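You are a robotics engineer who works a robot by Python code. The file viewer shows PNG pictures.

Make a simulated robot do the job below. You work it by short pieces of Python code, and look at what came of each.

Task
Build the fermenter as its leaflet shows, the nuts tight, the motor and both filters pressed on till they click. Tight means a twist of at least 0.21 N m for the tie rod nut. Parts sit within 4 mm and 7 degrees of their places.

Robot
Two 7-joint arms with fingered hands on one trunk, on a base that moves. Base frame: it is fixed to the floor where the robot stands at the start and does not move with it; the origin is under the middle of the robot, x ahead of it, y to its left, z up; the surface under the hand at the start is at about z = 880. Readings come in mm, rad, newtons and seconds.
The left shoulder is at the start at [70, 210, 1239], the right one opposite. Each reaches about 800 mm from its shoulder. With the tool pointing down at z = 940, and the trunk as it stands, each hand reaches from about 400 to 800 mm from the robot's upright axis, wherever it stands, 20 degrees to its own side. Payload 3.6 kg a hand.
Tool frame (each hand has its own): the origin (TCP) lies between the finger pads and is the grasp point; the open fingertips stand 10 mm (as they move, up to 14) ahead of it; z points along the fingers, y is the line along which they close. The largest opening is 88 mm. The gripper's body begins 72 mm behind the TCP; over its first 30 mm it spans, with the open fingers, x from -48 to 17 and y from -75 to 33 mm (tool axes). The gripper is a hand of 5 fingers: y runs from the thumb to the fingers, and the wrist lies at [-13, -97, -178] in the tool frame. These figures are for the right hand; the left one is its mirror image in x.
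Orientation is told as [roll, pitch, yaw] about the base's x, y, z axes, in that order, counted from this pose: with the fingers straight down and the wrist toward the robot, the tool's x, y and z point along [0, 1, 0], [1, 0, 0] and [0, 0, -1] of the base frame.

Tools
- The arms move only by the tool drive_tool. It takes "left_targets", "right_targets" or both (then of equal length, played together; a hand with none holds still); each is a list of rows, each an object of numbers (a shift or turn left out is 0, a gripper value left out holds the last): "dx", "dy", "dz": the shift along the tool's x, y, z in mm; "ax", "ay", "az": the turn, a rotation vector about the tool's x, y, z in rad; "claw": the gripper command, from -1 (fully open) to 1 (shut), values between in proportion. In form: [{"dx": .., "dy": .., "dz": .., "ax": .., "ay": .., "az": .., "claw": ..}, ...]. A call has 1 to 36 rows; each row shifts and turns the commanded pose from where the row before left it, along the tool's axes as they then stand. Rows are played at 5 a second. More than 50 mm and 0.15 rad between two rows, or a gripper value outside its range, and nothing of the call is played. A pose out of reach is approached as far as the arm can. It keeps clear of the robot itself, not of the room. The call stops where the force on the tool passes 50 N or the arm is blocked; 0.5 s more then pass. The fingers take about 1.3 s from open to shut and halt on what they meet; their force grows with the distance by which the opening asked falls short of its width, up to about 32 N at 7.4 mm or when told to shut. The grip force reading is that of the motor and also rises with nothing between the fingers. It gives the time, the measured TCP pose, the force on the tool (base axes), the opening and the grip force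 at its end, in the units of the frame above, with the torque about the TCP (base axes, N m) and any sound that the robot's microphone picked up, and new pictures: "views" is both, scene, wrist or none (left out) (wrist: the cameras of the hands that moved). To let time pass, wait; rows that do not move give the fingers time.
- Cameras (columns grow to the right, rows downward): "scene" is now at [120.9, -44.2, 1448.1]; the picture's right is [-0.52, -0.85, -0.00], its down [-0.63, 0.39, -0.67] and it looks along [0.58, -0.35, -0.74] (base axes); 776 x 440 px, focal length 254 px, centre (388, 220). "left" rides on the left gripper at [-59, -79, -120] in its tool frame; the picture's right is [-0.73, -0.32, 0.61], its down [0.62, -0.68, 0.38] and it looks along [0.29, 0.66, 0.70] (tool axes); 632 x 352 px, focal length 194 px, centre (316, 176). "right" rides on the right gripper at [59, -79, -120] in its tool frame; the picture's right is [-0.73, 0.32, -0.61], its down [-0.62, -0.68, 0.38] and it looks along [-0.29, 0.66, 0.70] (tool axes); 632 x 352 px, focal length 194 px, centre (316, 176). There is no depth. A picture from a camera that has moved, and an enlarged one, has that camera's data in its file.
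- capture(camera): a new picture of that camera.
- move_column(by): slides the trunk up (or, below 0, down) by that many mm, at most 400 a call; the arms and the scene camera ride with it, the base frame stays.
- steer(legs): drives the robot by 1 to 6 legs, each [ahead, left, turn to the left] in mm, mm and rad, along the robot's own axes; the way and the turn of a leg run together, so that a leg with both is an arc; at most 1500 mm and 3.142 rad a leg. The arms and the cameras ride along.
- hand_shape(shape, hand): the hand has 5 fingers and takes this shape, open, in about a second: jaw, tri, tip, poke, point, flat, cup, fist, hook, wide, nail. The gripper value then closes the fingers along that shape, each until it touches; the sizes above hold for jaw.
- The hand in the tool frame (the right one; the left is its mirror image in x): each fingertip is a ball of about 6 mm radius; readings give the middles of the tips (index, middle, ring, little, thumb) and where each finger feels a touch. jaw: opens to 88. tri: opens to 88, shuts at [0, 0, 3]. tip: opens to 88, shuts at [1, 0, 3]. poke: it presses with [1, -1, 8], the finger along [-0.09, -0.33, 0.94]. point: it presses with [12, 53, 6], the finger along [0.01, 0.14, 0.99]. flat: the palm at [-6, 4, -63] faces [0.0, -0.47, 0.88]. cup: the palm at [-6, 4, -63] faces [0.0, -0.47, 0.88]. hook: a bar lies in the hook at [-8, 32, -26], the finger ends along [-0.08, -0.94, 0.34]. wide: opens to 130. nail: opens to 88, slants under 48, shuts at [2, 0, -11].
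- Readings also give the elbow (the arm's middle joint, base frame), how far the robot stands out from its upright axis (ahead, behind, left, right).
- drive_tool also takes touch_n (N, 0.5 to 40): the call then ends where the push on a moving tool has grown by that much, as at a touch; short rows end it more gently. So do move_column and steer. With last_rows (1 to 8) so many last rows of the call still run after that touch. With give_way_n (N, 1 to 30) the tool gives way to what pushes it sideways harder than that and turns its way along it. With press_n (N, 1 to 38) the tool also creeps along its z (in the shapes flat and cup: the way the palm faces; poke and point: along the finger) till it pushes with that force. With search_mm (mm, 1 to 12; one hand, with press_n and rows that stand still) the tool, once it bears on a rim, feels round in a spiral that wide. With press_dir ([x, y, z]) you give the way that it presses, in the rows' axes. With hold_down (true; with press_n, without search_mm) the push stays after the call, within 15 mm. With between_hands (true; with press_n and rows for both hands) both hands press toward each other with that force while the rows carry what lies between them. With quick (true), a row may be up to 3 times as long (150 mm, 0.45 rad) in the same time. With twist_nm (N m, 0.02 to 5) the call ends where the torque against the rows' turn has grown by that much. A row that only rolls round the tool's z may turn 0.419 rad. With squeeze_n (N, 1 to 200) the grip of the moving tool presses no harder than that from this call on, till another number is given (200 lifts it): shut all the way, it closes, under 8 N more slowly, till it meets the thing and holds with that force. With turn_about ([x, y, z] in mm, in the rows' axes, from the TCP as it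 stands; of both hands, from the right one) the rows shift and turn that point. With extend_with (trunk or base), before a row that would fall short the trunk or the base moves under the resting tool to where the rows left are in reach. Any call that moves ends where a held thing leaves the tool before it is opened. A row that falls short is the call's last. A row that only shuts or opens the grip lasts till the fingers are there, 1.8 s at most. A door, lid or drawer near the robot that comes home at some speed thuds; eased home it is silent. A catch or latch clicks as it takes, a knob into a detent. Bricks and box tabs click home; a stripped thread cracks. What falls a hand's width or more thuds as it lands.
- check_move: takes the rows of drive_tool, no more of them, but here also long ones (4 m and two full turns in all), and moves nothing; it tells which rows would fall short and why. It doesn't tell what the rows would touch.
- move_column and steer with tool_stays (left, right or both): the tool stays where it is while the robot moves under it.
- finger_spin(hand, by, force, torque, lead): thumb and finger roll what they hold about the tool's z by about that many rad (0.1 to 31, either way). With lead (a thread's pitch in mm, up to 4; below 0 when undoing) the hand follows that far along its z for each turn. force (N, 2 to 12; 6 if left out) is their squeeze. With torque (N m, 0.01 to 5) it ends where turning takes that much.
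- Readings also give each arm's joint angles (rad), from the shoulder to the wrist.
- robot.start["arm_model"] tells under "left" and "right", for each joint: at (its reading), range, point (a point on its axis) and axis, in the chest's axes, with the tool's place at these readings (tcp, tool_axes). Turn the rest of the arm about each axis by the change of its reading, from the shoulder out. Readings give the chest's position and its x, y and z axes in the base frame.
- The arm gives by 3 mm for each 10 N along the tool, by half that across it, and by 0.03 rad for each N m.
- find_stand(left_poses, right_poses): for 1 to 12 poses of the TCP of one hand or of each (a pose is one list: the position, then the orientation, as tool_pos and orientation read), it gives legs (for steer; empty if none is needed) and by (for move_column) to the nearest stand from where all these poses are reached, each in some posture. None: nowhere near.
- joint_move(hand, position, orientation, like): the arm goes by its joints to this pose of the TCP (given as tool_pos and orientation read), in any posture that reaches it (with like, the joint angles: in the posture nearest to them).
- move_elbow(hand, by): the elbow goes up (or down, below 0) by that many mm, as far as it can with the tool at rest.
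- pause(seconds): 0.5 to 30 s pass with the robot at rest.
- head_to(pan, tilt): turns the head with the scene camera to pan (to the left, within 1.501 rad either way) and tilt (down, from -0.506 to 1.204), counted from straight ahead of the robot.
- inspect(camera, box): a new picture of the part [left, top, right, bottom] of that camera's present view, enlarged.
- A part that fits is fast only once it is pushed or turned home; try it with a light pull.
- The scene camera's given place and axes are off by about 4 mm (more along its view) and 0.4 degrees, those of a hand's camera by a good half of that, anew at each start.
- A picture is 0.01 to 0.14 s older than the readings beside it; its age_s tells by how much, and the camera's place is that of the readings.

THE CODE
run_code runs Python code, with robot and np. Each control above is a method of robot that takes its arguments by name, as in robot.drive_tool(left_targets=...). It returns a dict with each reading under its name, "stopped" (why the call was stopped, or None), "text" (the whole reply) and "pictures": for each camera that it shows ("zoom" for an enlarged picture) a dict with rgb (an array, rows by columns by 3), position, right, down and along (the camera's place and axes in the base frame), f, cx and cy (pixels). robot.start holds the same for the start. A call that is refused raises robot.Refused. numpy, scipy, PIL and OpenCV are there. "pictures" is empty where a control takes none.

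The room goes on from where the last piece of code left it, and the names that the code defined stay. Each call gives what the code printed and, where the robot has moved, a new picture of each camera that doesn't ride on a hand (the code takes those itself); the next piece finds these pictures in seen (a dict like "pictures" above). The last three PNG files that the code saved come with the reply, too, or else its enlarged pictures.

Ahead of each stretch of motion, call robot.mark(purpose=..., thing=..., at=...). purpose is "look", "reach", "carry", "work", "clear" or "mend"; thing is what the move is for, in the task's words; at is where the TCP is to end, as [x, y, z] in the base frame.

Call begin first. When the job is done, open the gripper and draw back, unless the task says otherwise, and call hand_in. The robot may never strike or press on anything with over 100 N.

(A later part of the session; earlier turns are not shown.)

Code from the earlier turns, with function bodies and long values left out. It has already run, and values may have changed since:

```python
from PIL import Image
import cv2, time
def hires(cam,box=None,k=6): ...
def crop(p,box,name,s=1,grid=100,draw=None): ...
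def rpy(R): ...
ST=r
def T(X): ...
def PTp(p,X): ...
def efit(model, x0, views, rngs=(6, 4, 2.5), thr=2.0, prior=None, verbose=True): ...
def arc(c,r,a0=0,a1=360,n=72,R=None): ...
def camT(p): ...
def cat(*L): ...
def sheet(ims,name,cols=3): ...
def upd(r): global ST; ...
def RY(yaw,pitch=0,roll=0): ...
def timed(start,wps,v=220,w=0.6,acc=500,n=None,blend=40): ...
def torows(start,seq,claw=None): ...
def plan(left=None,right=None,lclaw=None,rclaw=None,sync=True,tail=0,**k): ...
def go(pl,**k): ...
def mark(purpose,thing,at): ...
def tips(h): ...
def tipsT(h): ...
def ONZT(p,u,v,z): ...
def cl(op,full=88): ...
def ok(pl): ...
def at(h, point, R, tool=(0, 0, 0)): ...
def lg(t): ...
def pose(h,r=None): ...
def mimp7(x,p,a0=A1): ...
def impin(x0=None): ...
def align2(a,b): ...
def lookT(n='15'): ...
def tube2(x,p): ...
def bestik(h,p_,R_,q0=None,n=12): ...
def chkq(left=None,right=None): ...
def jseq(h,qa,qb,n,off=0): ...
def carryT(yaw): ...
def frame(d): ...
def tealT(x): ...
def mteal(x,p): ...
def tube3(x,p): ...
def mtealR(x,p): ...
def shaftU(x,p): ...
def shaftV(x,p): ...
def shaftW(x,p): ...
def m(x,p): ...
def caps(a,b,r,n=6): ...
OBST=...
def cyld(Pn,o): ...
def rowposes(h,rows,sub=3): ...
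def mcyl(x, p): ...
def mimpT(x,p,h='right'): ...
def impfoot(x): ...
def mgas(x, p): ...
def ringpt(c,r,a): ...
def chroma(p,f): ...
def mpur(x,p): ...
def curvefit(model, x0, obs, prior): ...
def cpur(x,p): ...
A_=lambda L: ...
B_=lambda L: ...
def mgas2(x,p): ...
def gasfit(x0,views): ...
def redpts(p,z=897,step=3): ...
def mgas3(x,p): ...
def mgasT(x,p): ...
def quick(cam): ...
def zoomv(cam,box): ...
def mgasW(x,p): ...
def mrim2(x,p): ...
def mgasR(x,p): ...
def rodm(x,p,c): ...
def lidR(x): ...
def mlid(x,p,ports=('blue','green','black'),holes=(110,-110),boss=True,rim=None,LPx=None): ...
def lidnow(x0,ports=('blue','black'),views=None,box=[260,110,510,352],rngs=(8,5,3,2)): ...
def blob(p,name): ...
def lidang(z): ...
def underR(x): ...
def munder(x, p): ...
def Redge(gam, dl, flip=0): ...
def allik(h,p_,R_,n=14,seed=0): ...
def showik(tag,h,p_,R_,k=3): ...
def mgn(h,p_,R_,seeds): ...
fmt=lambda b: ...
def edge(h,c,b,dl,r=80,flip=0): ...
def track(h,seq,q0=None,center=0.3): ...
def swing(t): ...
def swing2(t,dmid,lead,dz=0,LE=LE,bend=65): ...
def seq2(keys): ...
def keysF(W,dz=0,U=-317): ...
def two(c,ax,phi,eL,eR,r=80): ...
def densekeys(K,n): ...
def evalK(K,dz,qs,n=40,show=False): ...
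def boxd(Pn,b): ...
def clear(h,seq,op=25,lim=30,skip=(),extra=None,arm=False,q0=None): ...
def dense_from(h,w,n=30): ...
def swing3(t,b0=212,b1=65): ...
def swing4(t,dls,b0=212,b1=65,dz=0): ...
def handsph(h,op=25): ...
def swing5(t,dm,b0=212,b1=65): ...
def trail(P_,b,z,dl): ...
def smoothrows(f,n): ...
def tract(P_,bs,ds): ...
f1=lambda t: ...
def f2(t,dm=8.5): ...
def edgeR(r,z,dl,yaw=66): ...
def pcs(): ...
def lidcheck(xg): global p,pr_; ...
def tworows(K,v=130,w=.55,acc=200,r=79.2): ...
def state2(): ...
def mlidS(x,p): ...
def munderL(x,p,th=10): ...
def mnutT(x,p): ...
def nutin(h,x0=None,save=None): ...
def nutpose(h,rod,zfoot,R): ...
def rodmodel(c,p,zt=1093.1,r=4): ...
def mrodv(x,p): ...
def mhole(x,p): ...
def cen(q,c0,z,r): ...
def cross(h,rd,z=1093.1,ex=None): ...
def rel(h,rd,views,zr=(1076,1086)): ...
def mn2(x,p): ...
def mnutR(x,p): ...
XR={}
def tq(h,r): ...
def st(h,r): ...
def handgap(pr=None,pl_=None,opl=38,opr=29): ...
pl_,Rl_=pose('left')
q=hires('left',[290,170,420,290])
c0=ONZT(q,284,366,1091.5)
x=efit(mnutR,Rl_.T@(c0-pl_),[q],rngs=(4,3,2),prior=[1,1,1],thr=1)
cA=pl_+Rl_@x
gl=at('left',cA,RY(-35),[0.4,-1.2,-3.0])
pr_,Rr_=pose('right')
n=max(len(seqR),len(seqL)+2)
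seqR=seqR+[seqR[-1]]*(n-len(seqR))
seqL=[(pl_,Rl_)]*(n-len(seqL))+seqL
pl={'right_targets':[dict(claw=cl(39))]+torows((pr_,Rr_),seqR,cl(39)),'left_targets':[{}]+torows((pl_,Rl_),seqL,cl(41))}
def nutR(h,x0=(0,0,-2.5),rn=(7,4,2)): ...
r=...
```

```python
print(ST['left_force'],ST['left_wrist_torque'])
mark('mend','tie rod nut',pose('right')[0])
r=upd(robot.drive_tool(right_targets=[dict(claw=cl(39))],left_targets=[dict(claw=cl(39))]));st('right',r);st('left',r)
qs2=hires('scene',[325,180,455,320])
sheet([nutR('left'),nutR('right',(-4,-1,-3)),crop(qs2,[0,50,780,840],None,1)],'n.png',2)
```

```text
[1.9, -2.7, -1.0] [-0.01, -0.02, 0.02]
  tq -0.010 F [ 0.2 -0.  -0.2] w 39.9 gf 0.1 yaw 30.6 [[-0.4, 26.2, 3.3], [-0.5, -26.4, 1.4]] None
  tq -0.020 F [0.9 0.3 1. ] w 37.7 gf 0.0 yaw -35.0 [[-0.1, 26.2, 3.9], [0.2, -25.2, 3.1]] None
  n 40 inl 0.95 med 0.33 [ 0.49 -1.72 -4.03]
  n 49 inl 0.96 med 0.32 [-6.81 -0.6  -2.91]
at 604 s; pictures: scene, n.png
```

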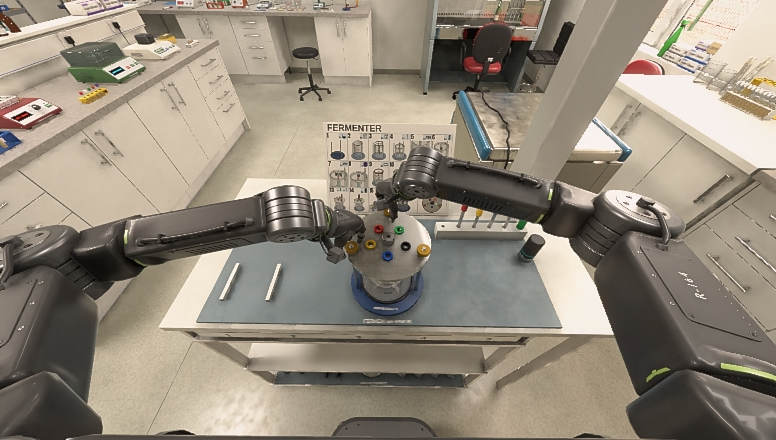

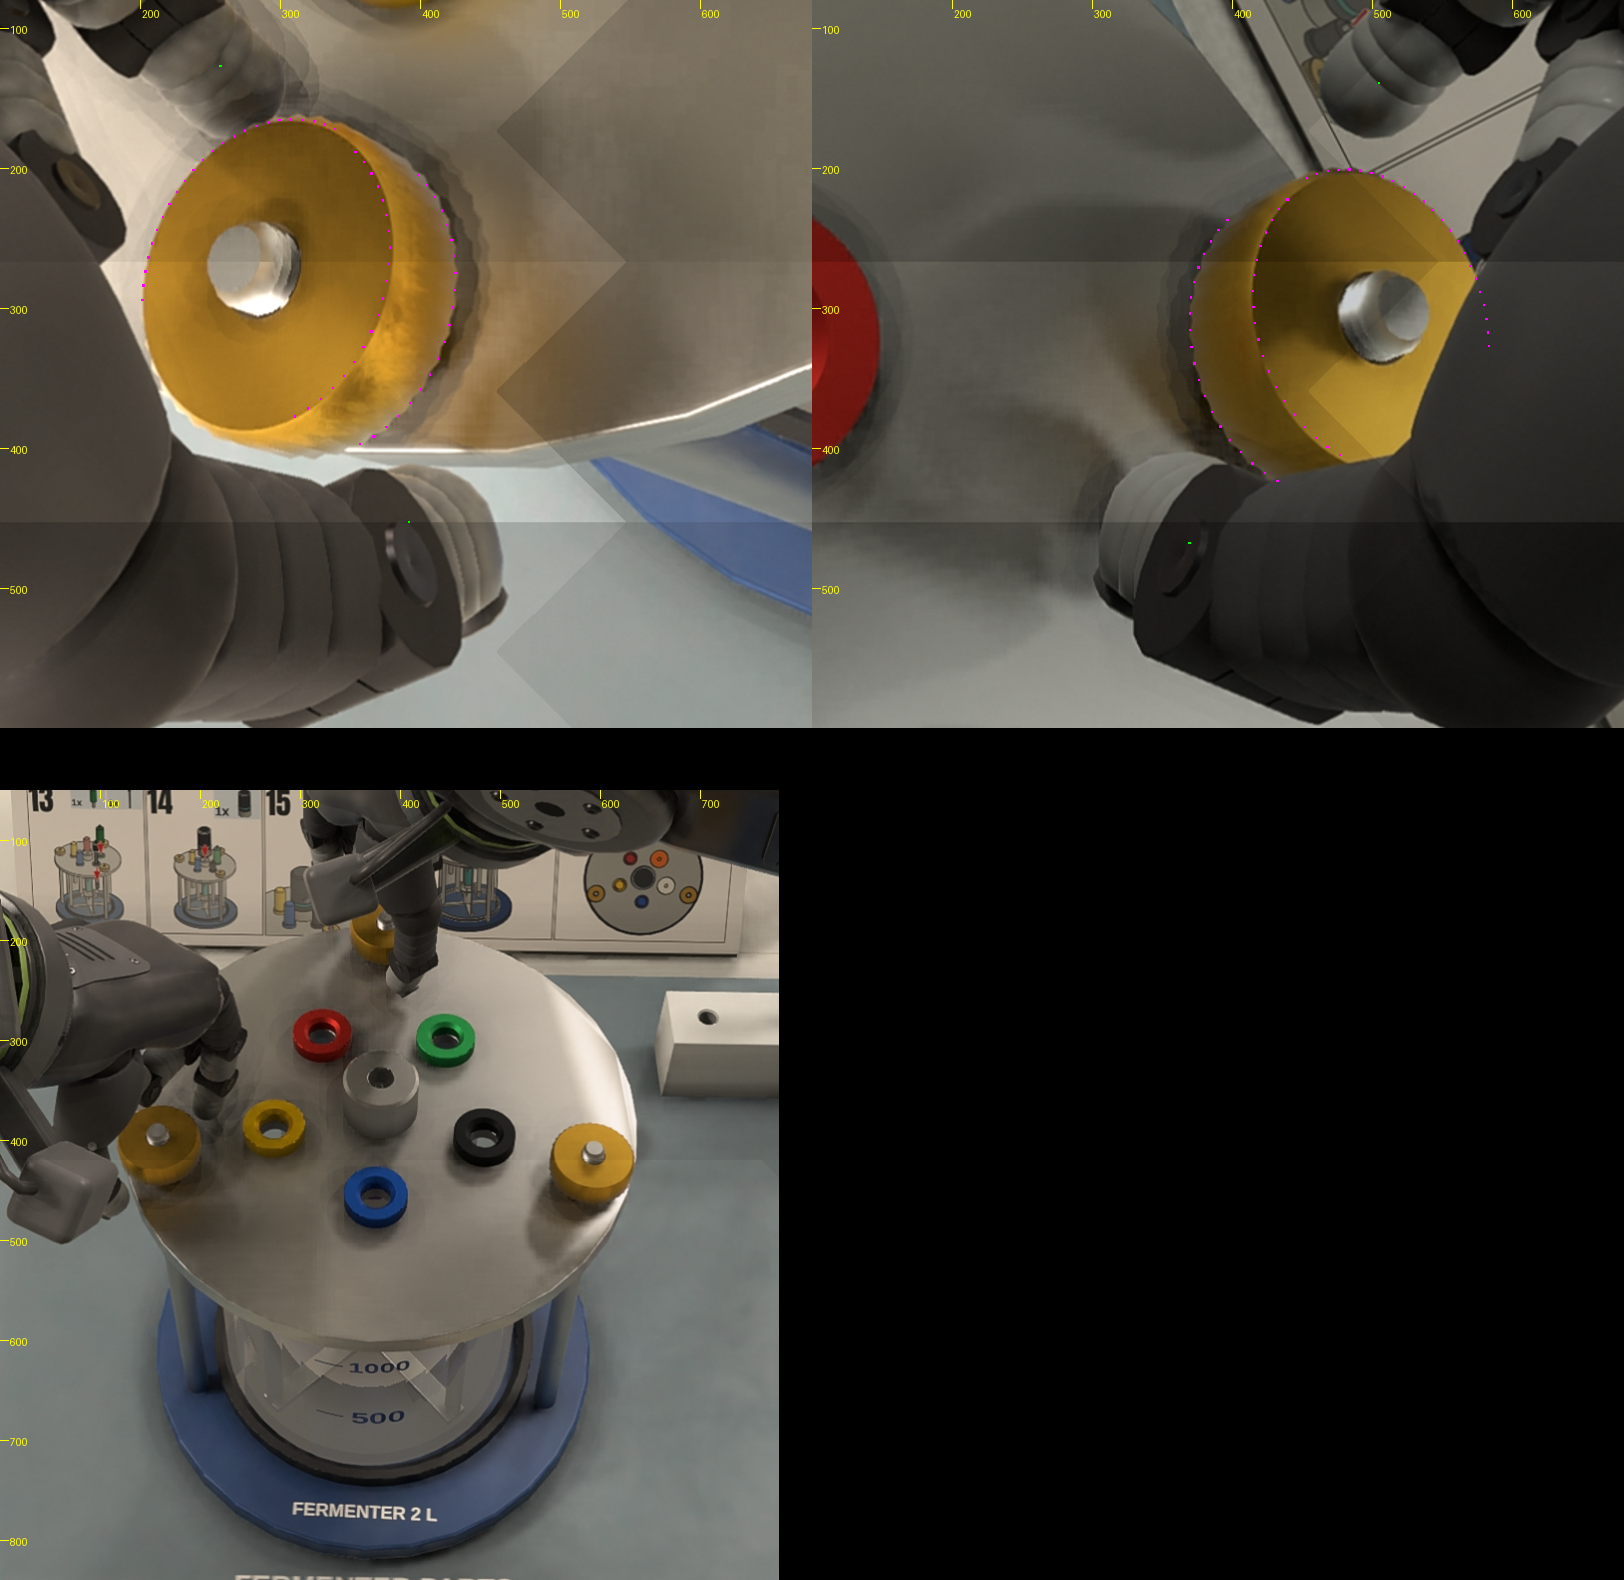

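```python
def Ft(h,r): return pose(h)[1].T@T(np.array(r[h+'_force']))
mark('work','tie rod nut',pose('left')[0])
r=upd(robot.drive_tool(left_targets=[dict(dx=.3,dy=-.8),dict(claw=1)],squeeze_n=22));st('left',r)
for i in range(4):
    r=upd(robot.drive_tool(left_targets=[dict(az=.1 if i==0 else .07)]));st('left',r)
    if r['stopped'] or abs(Ft('left',r)[0])>5.5 or tq('left',r)<-.27: break
sheet([nutR('left',(0,-1,-4))],'n.png',2)
```

```text
tq 0.040 F [1.1 3.6 0.9] w 20.9 gf 21.8 yaw -35.0 [[-0.2, 18.3, 3.2], [0.2, -17.0, 1.6]] None
  tq -0.040 F [ 1.1  1.4 -0.1] w 21.1 gf 21.8 yaw -40.4 [[-0.2, 18.3, 3.2], [0.2, -17.0, 1.6]] None
  tq -0.040 F [ 0.5  2.4 -1.2] w 21.1 gf 22.1 yaw -44.4 [[1.0, 18.3, 3.2], [0.2, -17.0, 1.6]] None
  tq -0.040 F [-0.   2.1  0.1] w 20.9 gf 22.2 yaw -48.4 [[1.0, 18.3, 3.2], [0.0, -16.5, 2.2]] None
  tq -0.020 F [-0.8  1.1  0.5] w 20.9 gf 22.6 yaw -52.5 [[0.8, 17.7, 3.3], [0.0, -16.5, 2.2]] None
  n 37 inl 0.95 med 0.19 [ 0.11 -0.87 -3.78]
at 608 s; pictures: scene, n.png
```

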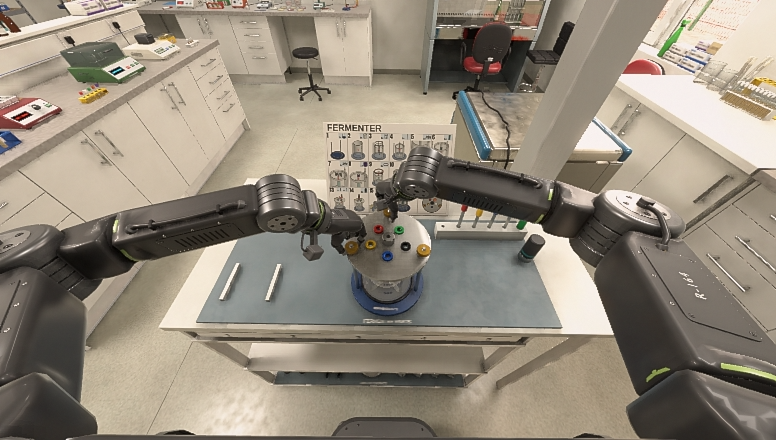

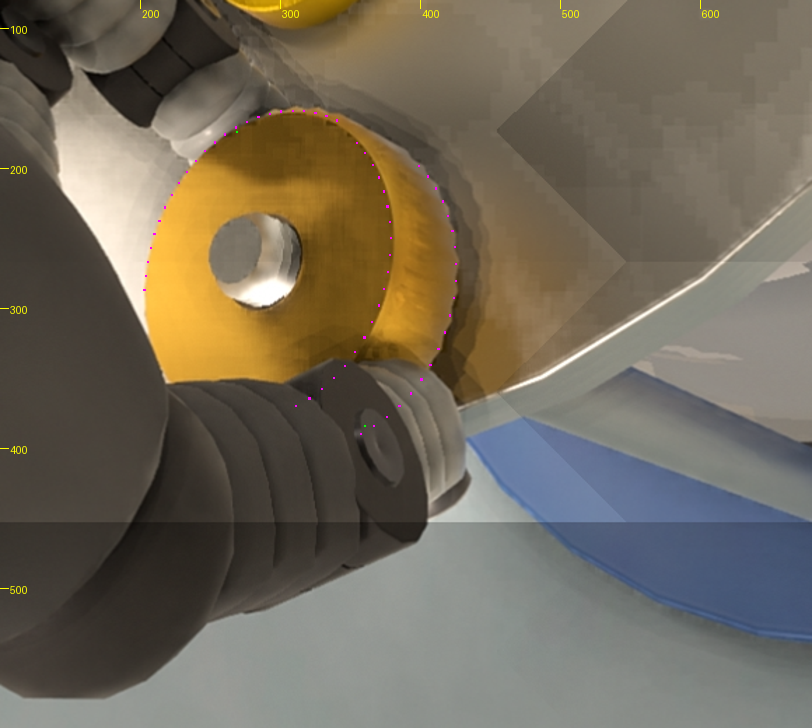

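```python
def turnloop(h,n,tgt=.27,fmax=5.,ymin=None):
    last=abs(tq(h,ST))
    for i in range(n):
        a=.13 if last<.09 else (.08 if last<.2 else .05)
        if ymin is not None and np.degrees(rpy(pose(h)[1]))[2]-np.degrees(a)<ymin: print('range end');return 'range'
        r=upd(robot.drive_tool(**{h+'_targets':[dict(az=a)]}));st(h,r);last=-tq(h,r)
        if r['stopped']: return 'stopped'
        if last>=tgt: return 'tight'
        if abs(Ft(h,r)[0])>fmax or np.abs(tips(h)[[0,4],0]).max()>6.5 and ST[h+'_shape']=='tip': return 'side'
    return 'n'
print(turnloop('left',10,ymin=-112))
sheet([nutR('left',(0,-1,-4))],'n.png',2)
```

```text
tq -0.160 F [1.2 2.3 0.4] w 21.3 gf 21.8 yaw -60.1 [[1.0, 18.0, 2.7], [-2.0, -16.9, 2.1]] None
  tq -0.000 F [-3.7  1.4 -1.2] w 20.5 gf 22.3 yaw -64.7 [[0.1, 17.7, 3.0], [0.3, -17.5, 2.3]] None
  tq -0.100 F [-4.2  1.4  0.9] w 20.1 gf 21.8 yaw -72.1 [[0.8, 16.8, 3.5], [-2.2, -15.4, 1.4]] None
  tq -0.150 F [-5.9  0.8 -0.3] w 20.7 gf 22.1 yaw -76.7 [[0.8, 16.8, 3.5], [-2.2, -15.4, 1.4]] None
side
  n 46 inl 0.85 med 0.38 [ 3.11 -1.97 -4.19]
at 611 s; pictures: scene, n.png
```

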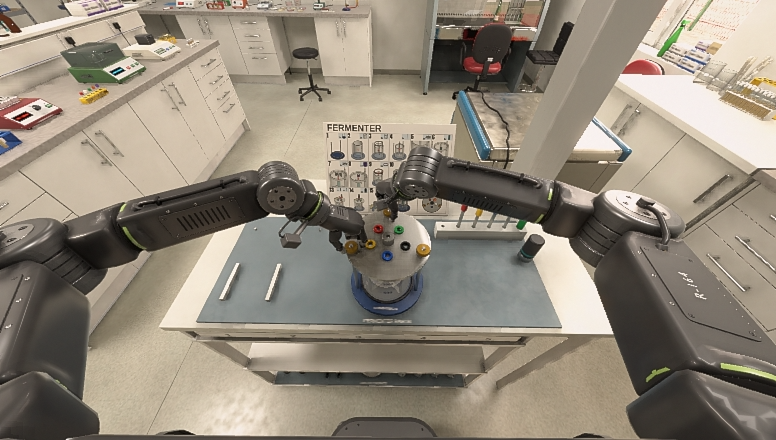

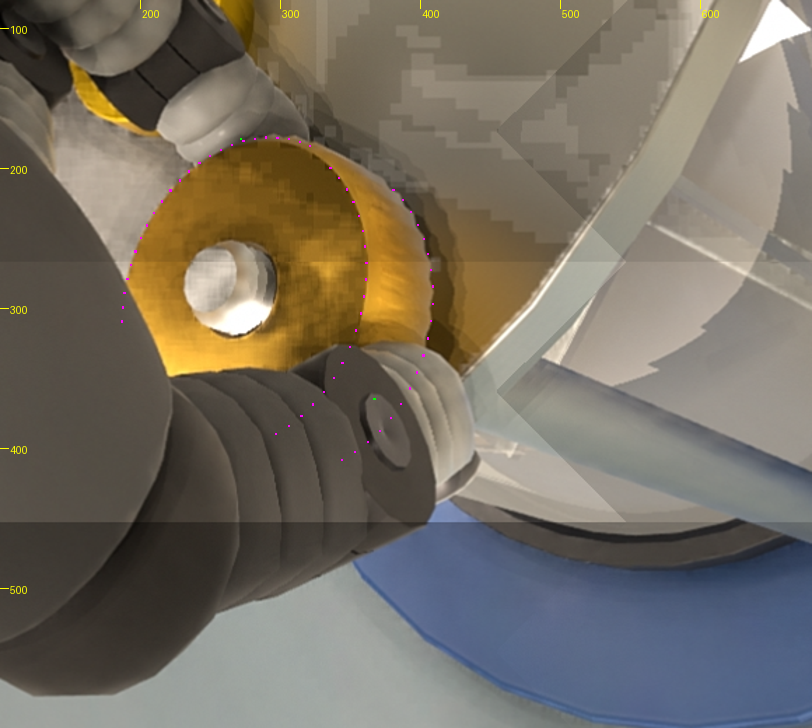

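```python
p0,R0=pose('left');cA=p0+R0@XR['left'];print(cA)
mark('mend','tie rod nut',cA)
top=(np.array([cA[0],cA[1],1099.]),RY(-35))
seq=timed((p0,R0),[(p0+R0@[1.5,0,-4],RY(-72),3),top],v=60,w=.68,acc=300)
r=upd(robot.drive_tool(left_targets=[dict(claw=cl(40))]+torows((p0,R0),seq,cl(40))));st('left',r)
r=upd(robot.hand_shape(shape='tri',hand='left'));print(tips('left'),r['left_grip_width'])
q=hires('left',[250,150,420,300]);pl_,Rl_=pose('left')
sheet([nutR('left',Rl_.T@(cA-pl_)),crop(q,[0,0,1020,900],None,.8)],'n.png',2);print(pl_+Rl_@XR['left'])
```

```text
[ 536.83 -234.35 1091.56]
  tq -0.010 F [ 0.3 -0.  -0.3] w 40.1 gf 0.1 yaw -34.9 [[0.7, 25.8, 3.1], [0.1, -26.6, 2.1]] None
[[ -7.   47.6   2.8]
 [  6.2  47.1   3.6]
 [ 21.1  -5.8 -46.2]
 [ 29.9  -7.4 -52.2]
 [  0.1 -48.9   1.2]] 81.1
  n 43 inl 0.93 med 0.23 [-3.66 -0.76  9.47]
[ 536.29 -236.02 1090.7 ]
at 616 s; pictures: scene, n.png
```

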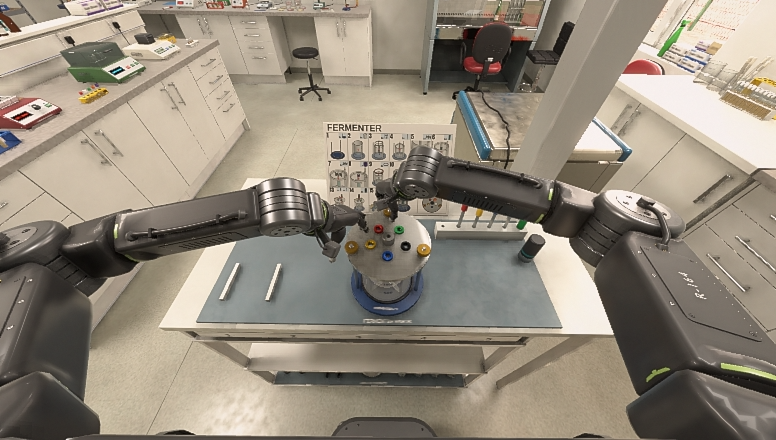

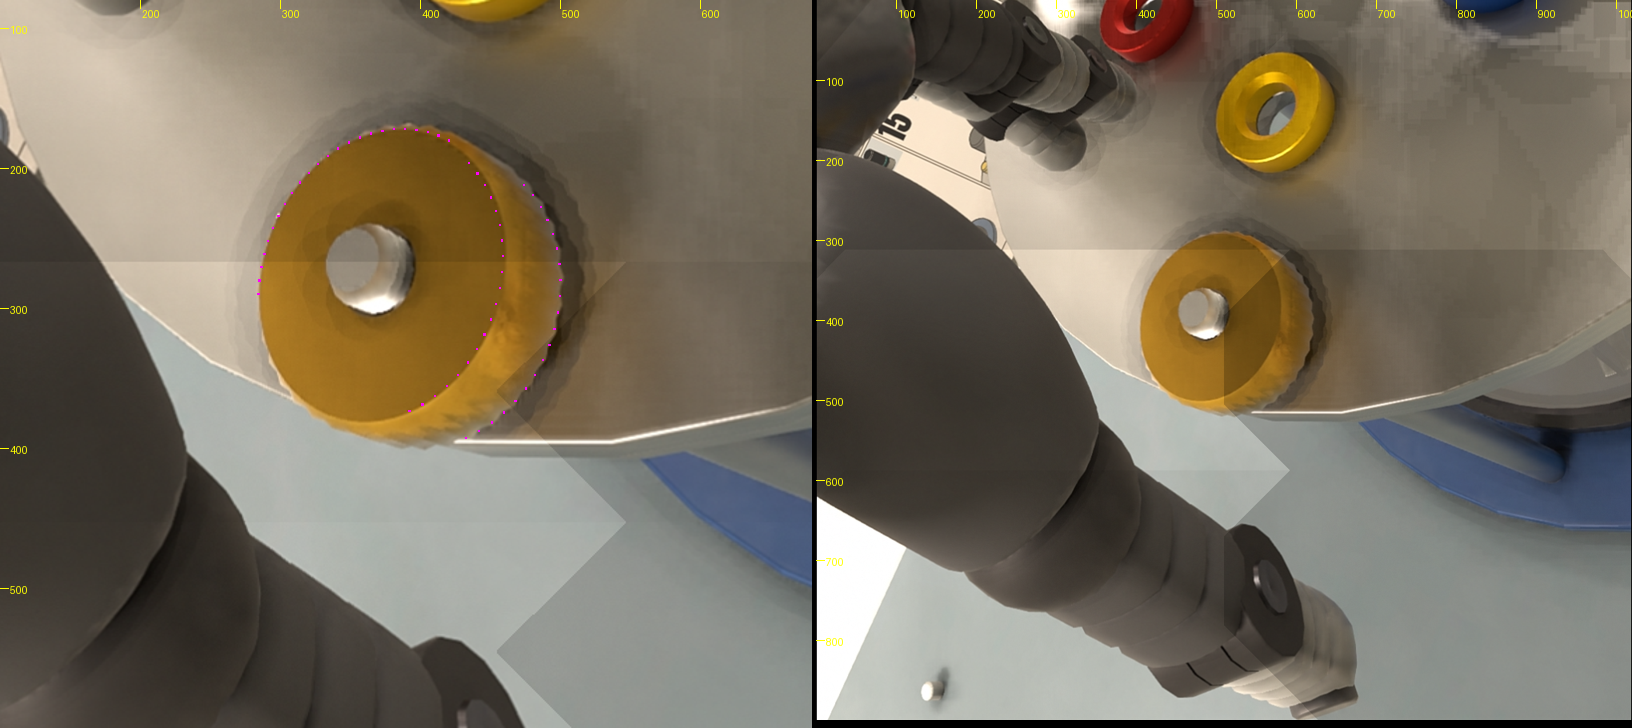

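```python
x=XR['left'];d=x-np.array([-.2,-1.4,-3.4])
mark('reach','tie rod nut',cA-[0,0,3.5])
rows=[dict(dx=d[0]*.5,dy=d[1]*.5,dz=.5,claw=cl(60)),dict(dx=d[0]*.5,dy=d[1]*.5,dz=1,claw=cl(42))]+[dict(dz=(d[2]-1.5)/4)]*4
r=upd(robot.drive_tool(left_targets=rows,touch_n=3));st('left',r)
sheet([nutR('left',(0,-1,-3.5))],'n.png',2)
```

```text
tq -0.000 F [ 0.  -0.6  0.1] w 41.1 gf 0.1 yaw -35.0 [[-6.8, 27.5, 4.1], [7.2, 25.5, 3.1], [21.1, -5.8, -47.1], [0.3, -27.8, 2.8]] None
  n 44 inl 0.98 med 0.33 [-0.4  -1.61 -4.64]
at 618 s; pictures: scene, n.png
```

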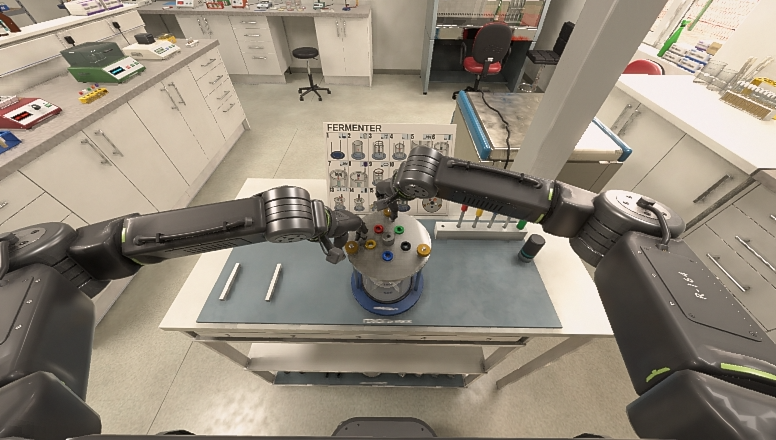

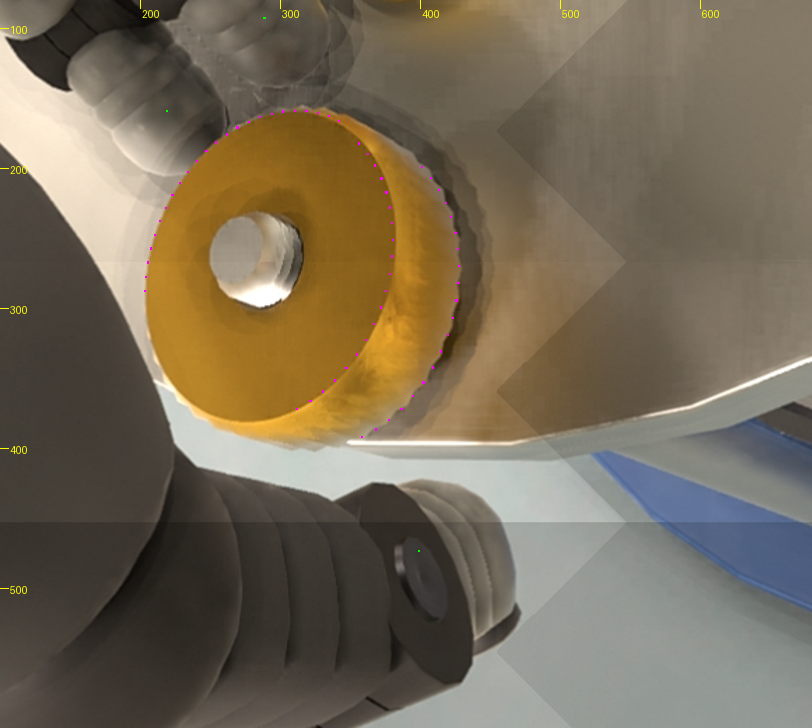

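```python
SN=[]
def snap(h):
    z=zoomv(h,[286,183,391,242] if h=='left' else [241,183,346,242]);SN.append((h,z,pose(h),tq(h,ST)));return z
def turnloop(h,n,tgt=.27,fmax=5.,ymin=None,big=.13):
    last=abs(tq(h,ST))
    for i in range(n):
        a=big if last<.09 else (.08 if last<.2 else .05)
        if ymin is not None and np.degrees(rpy(pose(h)[1]))[2]-np.degrees(a)<ymin: return 'range'
        r=upd(robot.drive_tool(**{h+'_targets':[dict(az=a)]}));st(h,r);last=-tq(h,r);snap(h)
        if r['stopped']: return 'stopped'
        if last>=tgt: return 'tight'
        if abs(Ft(h,r)[0])>fmax: return 'side'
    return 'n'
mark('work','tie rod nut',pose('left')[0])
r=upd(robot.drive_tool(left_targets=[dict(dz=-1.2,dy=-.3),dict(claw=1)],squeeze_n=20));st('left',r);snap('left');print(r.get('left_touch'))
print(turnloop('left',10,ymin=-105))
sheet([Image.fromarray(s[1]['rgb'].astype(np.uint8)).crop((60,0,480,352)) for s in SN],'n.png',4)
```

```text
tq -0.040 F [-1.2  1.2 -0.1] w 22.5 gf 14.5 yaw -34.9 [[-6.5, 17.4, 4.9], [6.8, 17.0, 3.4], [20.9, -6.4, -51.7], [-1.3, -18.0, 2.2]] None
[[-5.9, 13.2, 4.3], [5.2, 14.0, 2.7], None, None, [0.1, -14.1, 1.7]]
  tq -0.100 F [-0.4  1.5  0. ] w 21.3 gf 19.9 yaw -42.5 [[-6.9, 15.6, 3.9], [6.8, 17.0, 3.4], [20.6, -4.5, -54.9], [-3.4, -17.6, 1.9]] None
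  tq -0.110 F [-2.  -1.  -1.1] w 20.4 gf 19.6 yaw -46.8 [[-6.4, 15.9, 2.6], [8.7, 15.5, 2.6], [20.5, -3.4, -54.8], [-3.0, -17.2, 1.9]] None
  tq -0.090 F [0.9 0.2 0.7] w 20.2 gf 19.9 yaw -51.2 [[-7.6, 15.8, 4.7], [8.7, 15.5, 2.6], [21.3, -3.0, -54.5], [-1.9, -18.5, 2.3]] None
  tq -0.240 F [ 2.6  0.8 -0.6] w 20.3 gf 20.0 yaw -55.8 [[-7.6, 15.8, 4.7], [6.9, 15.8, 3.2], [21.3, -3.0, -54.5], [-1.9, -18.5, 2.3]] None
  tq -0.270 F [ 3.2  2.4 -0.8] w 20.3 gf 20.0 yaw -58.5 [[-6.4, 16.9, 3.5], [6.9, 15.8, 3.2], [21.3, -3.0, -54.5], [-1.9, -18.5, 2.3]] None
tight
at 624 s; pictures: scene, n.png
```

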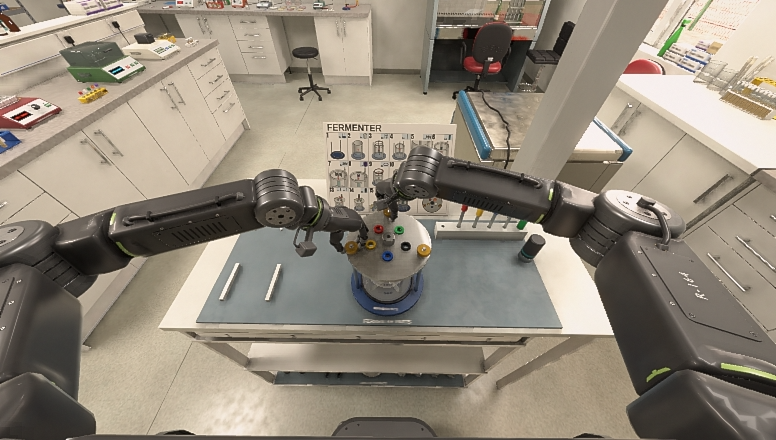

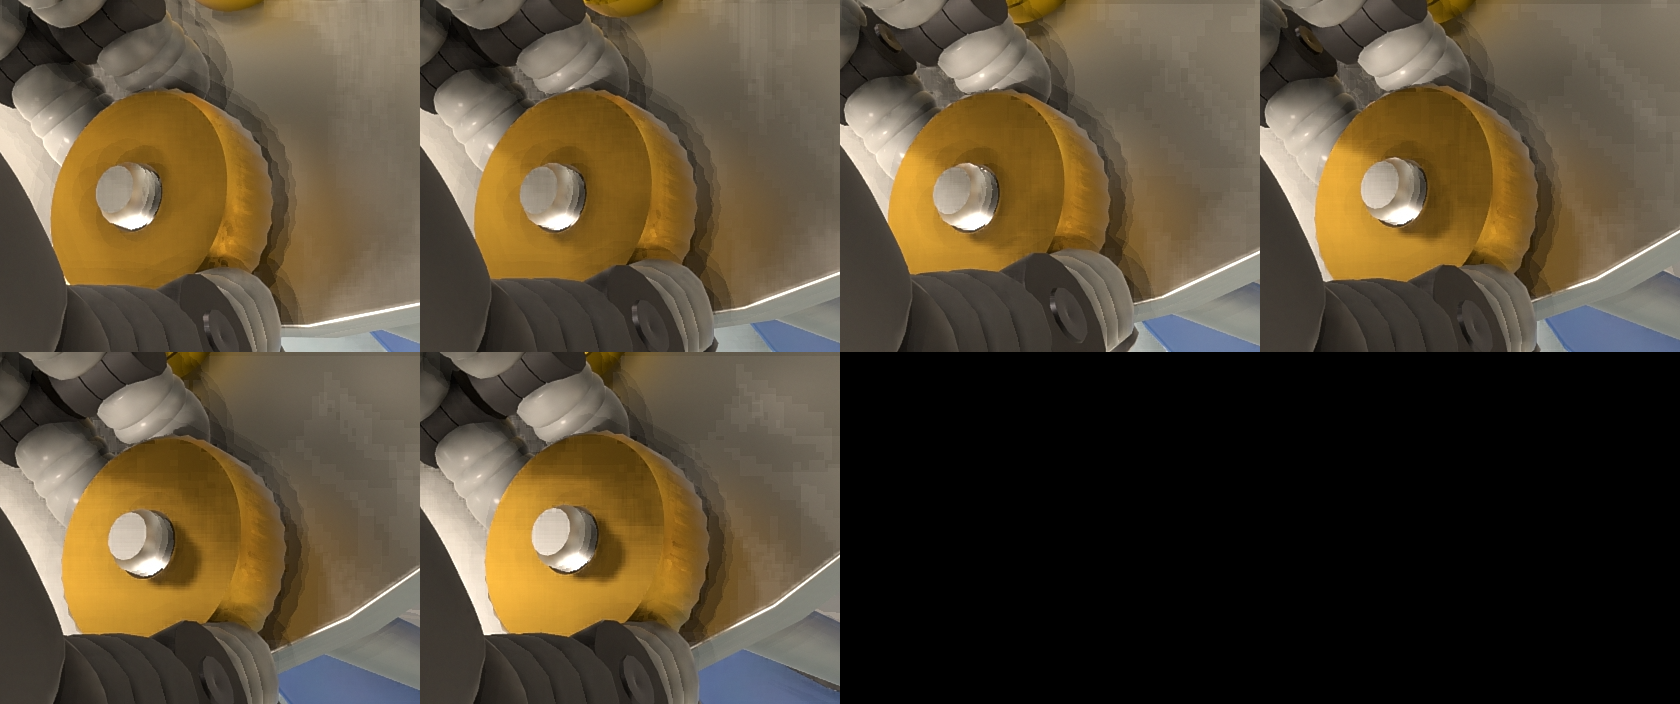

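```python
from scipy.ndimage import map_coordinates
def teeth(s,x0=(0,-1,-3.5)):
    h,z,(ph,Rh),t_=s
    def mo(x,p):
        c=ph+Rh@x[:3];v=camT(p)-c;a0=np.degrees(np.arctan2(v[1],v[0]));sg=1 if h=='right' else -1
        far=(a0+180-30,a0+180+100) if sg>0 else (a0+180-100,a0+180+30);near=(a0-70,a0+20) if sg>0 else (a0-20,a0+70)
        return cat(arc(c-[0,0,.6],14.2,*far,24),arc(c-[0,0,9.3],14.5,*near,20),arc(c,13.7,*near,20))
    x=efit(mo,x0,[z],rngs=(9,5,3,2),prior=[2,2,1],thr=1,verbose=False);c=ph+Rh@x
    v=camT(z)-c;a0=np.arctan2(v[1],v[0]);sg=1 if h=='right' else -1
    an=a0-sg*np.radians(np.linspace(-15,55,210));rr=np.linspace(13.2,15.8,40)
    P_=np.stack([c[0]+rr[:,None]*np.cos(an),c[1]+rr[:,None]*np.sin(an),np.full((40,210),c[2]-9.3)],-1)
    uv=PTp(z,P_.reshape(-1,3));im=np.stack([map_coordinates(z['rgb'][...,k].astype(float),[uv[:,1]-.5,uv[:,0]-.5],order=1).reshape(40,210) for k in range(3)],-1)
    sig=im.sum(2)[10:30].mean(0);sig=sig-np.polyval(np.polyfit(an-a0,sig,5),an-a0)
    return an,sig*np.hanning(210),im,x
ims=[];S_=[teeth(s) for s in SN]
ns=np.arange(20,70);pw=np.array([sum(abs((s[1]*np.exp(-1j*n*s[0])).sum()) for s in S_) for n in ns]);NTH=ns[pw.argmax()];print(NTH,pw.round(0))
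for s,t_ in zip(SN,S_):
    ph=np.angle((t_[1]*np.exp(-1j*NTH*t_[0])).sum());print('yaw %.1f tq %.2f nut phase deg %.2f of %.1f'%(np.degrees(rpy(s[2][1]))[2],s[3],-np.degrees(ph)/NTH%(360/NTH),360/NTH),t_[3])
sheet([Image.fromarray(t_[2].astype(np.uint8)).resize((1260,120)) for t_ in S_],'n.png',1)
```

```text
36 [ 976.  912.  870.  859.  868.  879.  870.  815.  748.  702.  791. 1047. 1456. 1891. 2260. 2502. 2582. 2489. 2239. 1871. 1447. 1064.  768.  604.  622.  676.
  679.  625.  539.  475.  438.  427.  430.  430.  421.  405.  381.  355.  336.  319.  301.  285.  288.  304.  326.  346.  358.  365.  359.  343.]
yaw -34.9 tq -0.04 nut phase deg 6.32 of 10.0 [ 0.35 -2.13 -3.84]
yaw -42.5 tq -0.10 nut phase deg 6.34 of 10.0 [-0.12 -2.67 -3.9 ]
yaw -46.8 tq -0.11 nut phase deg 6.24 of 10.0 [ 0.76 -1.91 -3.78]
yaw -51.2 tq -0.09 nut phase deg 5.62 of 10.0 [-0.4  -1.79 -3.51]
yaw -55.8 tq -0.24 nut phase deg 2.95 of 10.0 [ 0.41 -0.48 -1.64]
yaw -58.5 tq -0.27 nut phase deg 5.73 of 10.0 [ 0.03 -1.35 -4.06]
at 624 s; pictures: n.png
```

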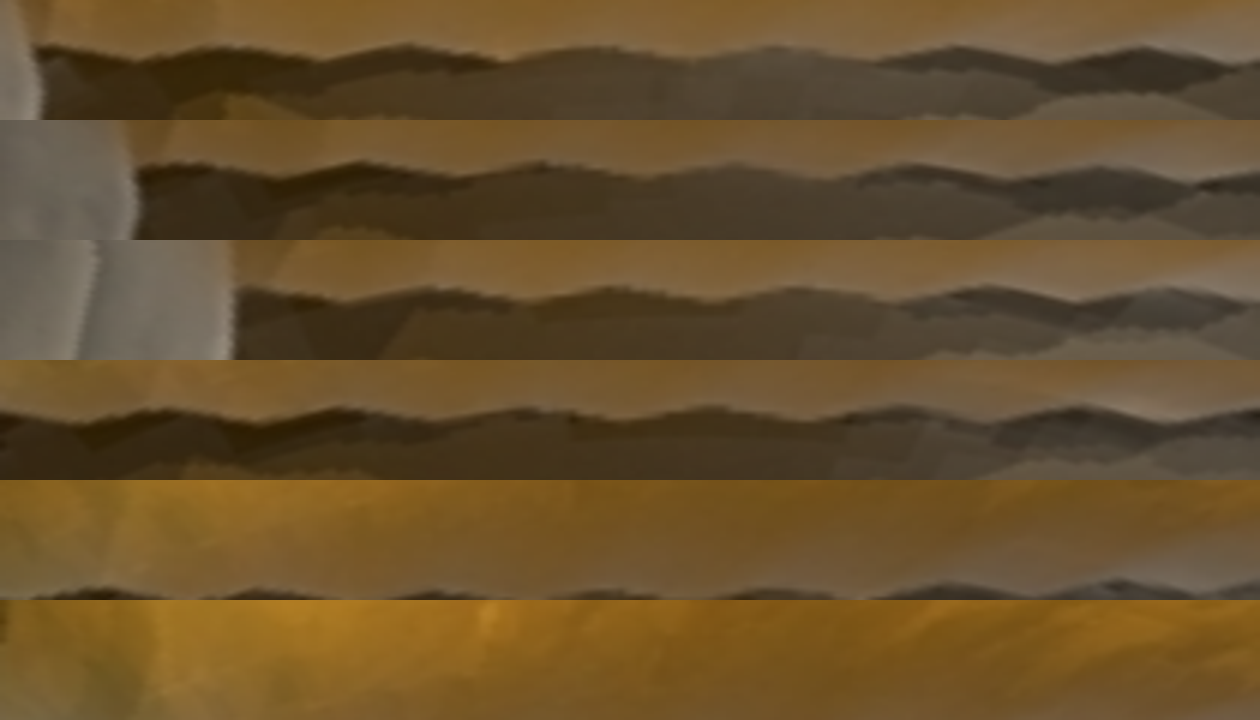

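```python
def nutfit(h,z,ph,Rh,x0):
    def mo(x,p):
        c=ph+Rh@x[:3];v=camT(p)-c;a0=np.degrees(np.arctan2(v[1],v[0]));sg=1 if h=='right' else -1
        far=(a0+180-30,a0+180+100) if sg>0 else (a0+180-100,a0+180+30);near=(a0-70,a0+10) if sg>0 else (a0-10,a0+70)
        return cat(arc(c-[0,0,.6],14.2,*far,24),arc(c-[0,0,9.3],14.5,*near,20))
    a=z['rgb'].astype(float);m=((a[...,0]-a[...,2])>0.4*a[...,0])&(a[...,0]>35);g_=cv2.GaussianBlur((m*200).astype(np.uint8),(0,0),1.2)
    x=efit(lambda x,p:[v[:24] for v in mo([x[0],x[1],x0[2]]+np.zeros(3),p)],x0[:2],[dict(z,rgb=np.dstack([g_]*3))],rngs=(25,12,5),prior=[5,5],thr=1,verbose=False)
    return efit(mo,[x[0],x[1],x0[2]],[z],rngs=(4,3,2),prior=[2,2,.5],thr=1,verbose=False)
def teeth(s,x0=(0,-1.8,-3.8)):
    h,z,(ph,Rh),t_=s;x=nutfit(h,z,ph,Rh,np.array(x0,float));c=ph+Rh@x
    v=camT(z)-c;a0=np.arctan2(v[1],v[0]);sg=1 if h=='right' else -1
    an=a0-sg*np.radians(np.linspace(-5,55,210));rr=np.linspace(13.2,15.8,40)
    P_=np.stack([c[0]+rr[:,None]*np.cos(an),c[1]+rr[:,None]*np.sin(an),np.full((40,210),c[2]-9.3)],-1)
    uv=PTp(z,P_.reshape(-1,3));im=np.stack([map_coordinates(z['rgb'][...,k].astype(float),[uv[:,1]-.5,uv[:,0]-.5],order=1).reshape(40,210) for k in range(3)],-1)
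    sig=im.sum(2)[10:30].mean(0);sig=sig-np.polyval(np.polyfit(an-a0,sig,5),an-a0)
    return an,sig*np.hanning(210),im,x
def phases(SN,x0=(0,-1.8,-3.8)):
    S_=[teeth(s,x0) for s in SN]
    for s,t_ in zip(SN,S_):
        c=(t_[1]*np.exp(-36j*t_[0])).sum();print('yaw %.1f tq %.2f nut phase %.2f amp %.0f'%(np.degrees(rpy(s[2][1]))[2],s[3],-np.degrees(np.angle(c))/36%10,abs(c)),t_[3])
    sheet([Image.fromarray(t_[2].astype(np.uint8)).resize((1050,80)) for t_ in S_],'n.png',1)
phases(SN)
```

```text
yaw -34.9 tq -0.04 nut phase 6.22 amp 493 [ 0.57 -1.91 -3.57]
yaw -42.5 tq -0.10 nut phase 5.90 amp 454 [ 0.21 -2.19 -3.31]
yaw -46.8 tq -0.11 nut phase 5.43 amp 530 [ 0.96 -1.57 -3.41]
yaw -51.2 tq -0.09 nut phase 5.50 amp 526 [-0.25 -1.57 -3.29]
yaw -55.8 tq -0.24 nut phase 5.61 amp 310 [-1.19 -2.17 -3.2 ]
yaw -58.5 tq -0.27 nut phase 5.65 amp 650 [-1.78 -1.95 -3.16]
at 624 s; pictures: n.png
```

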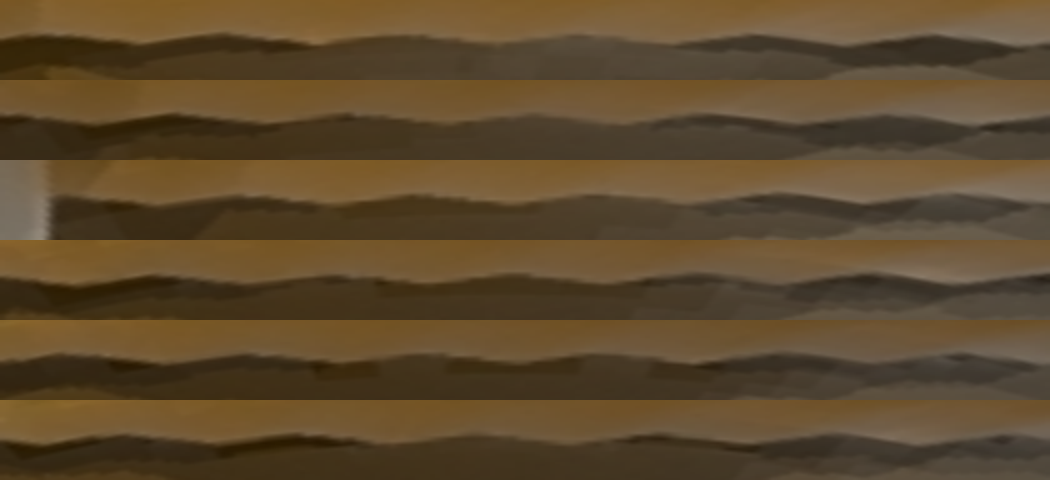

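```python
SN=[]
for i in range(4):
    r=upd(robot.pause(seconds=.5));st('left',r);print('    right idle %.3f'%tq('right',r));snap('left')
phases(SN)
```

```text
tq -0.320 F [3.6 2.5 0.2] w 20.3 gf 20.1 yaw -58.6 [[-6.4, 16.9, 3.5], [6.9, 15.8, 3.2], [21.3, -3.0, -54.5], [-1.9, -18.5, 2.3]] None
    right idle -0.010
  tq -0.260 F [3.7 2.6 0.2] w 20.3 gf 20.5 yaw -58.6 [[-6.4, 16.9, 3.5], [6.9, 15.8, 3.2], [21.3, -3.0, -54.5], [-1.9, -18.5, 2.3]] None
    right idle -0.010
  tq -0.290 F [3.2 0.8 0.5] w 20.3 gf 20.3 yaw -58.6 [[-6.4, 16.9, 3.5], [6.9, 15.8, 3.2], [21.3, -3.0, -54.5], [-1.9, -18.5, 2.3]] None
    right idle 0.000
  tq -0.280 F [3.8 1.7 0.9] w 20.3 gf 20.1 yaw -58.6 [[-6.4, 16.9, 3.5], [6.9, 15.8, 3.2], [21.3, -3.0, -54.5], [-1.9, -18.5, 2.3]] None
    right idle 0.020
yaw -58.6 tq -0.32 nut phase 5.71 amp 713 [-1.76 -1.86 -3.13]
yaw -58.6 tq -0.26 nut phase 5.69 amp 692 [-1.76 -1.86 -3.13]
yaw -58.6 tq -0.29 nut phase 5.67 amp 665 [-1.76 -1.86 -3.14]
yaw -58.6 tq -0.28 nut phase 5.71 amp 685 [-1.74 -1.84 -3.1 ]
at 626 s; pictures: scene, n.png
```

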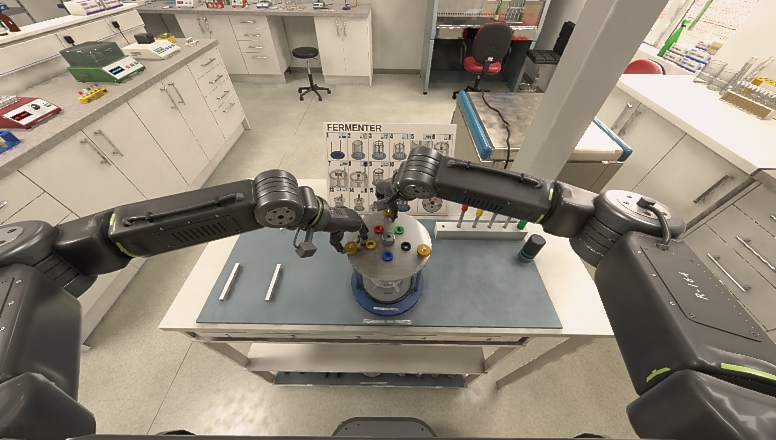

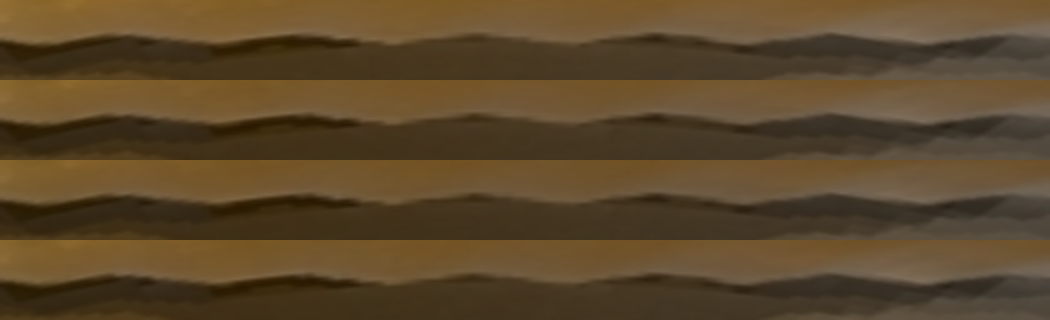

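```python
pl_,Rl_=pose('left');pr_,Rr_=pose('right');cB=pr_+Rr_@XR['right'];print(cB)
park=(np.array([590,-160,1120.]),RY(-82))
wl=[(pl_+[0,0,26],Rl_,12),park]
wr=[(np.array([cB[0],cB[1],1096.]),RY(38),4),(np.array([cB[0],cB[1],1099.]),RY(78))]
pl=plan(left=wl,right=wr,lclaw=cl(42),v=120,w=.6,acc=400)
pl={'left_targets':[dict(claw=cl(42))]+pl['left_targets'],'right_targets':[{}]+pl['right_targets']}
print([round(handgap(a,b)) for a,b in zip(rowposes('right',pl['right_targets'],1),rowposes('left',pl['left_targets'],1))])
if ok(pl):
    mark('clear','tie rod nut',park[0]);r=go(pl)
    mark('reach','tie rod nut',cB-[0,0,3.5])
    r=upd(robot.hand_shape(shape='tri',hand='right'));print(tips('right'))
    pr_,Rr_=pose('right');sheet([nutR('right',Rr_.T@(cB-pr_)),Image.fromarray(quick('left')['rgb'].astype(np.uint8)).resize((948,528))],'n.png',2);print(pr_+Rr_@XR['right'])
```

```text
[ 646.09 -317.5  1090.21]
[25, 25, 28, 38, 54, 69, 66, 65, 67, 69, 71]
t 629.5 stopped: None
  left [ 589.06 -161.89 1118.4 ] [ -0.26   0.03 -82.45] F [-0.65 -0.29 -0.8 ] M [ 0.02 -0.   -0.01] w 41.8 gf 0.0 q [ 1.34  0.92 -1.34  1.73  1.85 -1.13 -0.73]
  right [ 649.71 -324.67 1098.95] [-0.31  0.49 77.39] F [ 0.08 -0.29 -0.3 ] M [ 0.02 -0.03 -0.01] w 39.9 gf 0.0 q [ 1.36  0.47 -1.38  1.42  1.64 -1.05 -0.48]
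  > left joints allow a turn about the tool's z of: [1.047, -3.142]
  > right joints allow a turn about the tool's z of: [2.618, -0.698]
[[  5.8  49.6   1.7]
 [ -7.7  44.4   3.5]
 [-22.1  -5.6 -46.5]
 [-29.9  -7.1 -51.7]
 [  0.3 -50.6   0.8]]
  n 54 inl 0.93 med 0.31 [3.63 4.71 8.5 ]
[ 647.01 -319.26 1090.45]
at 630 s; pictures: scene, n.png
```

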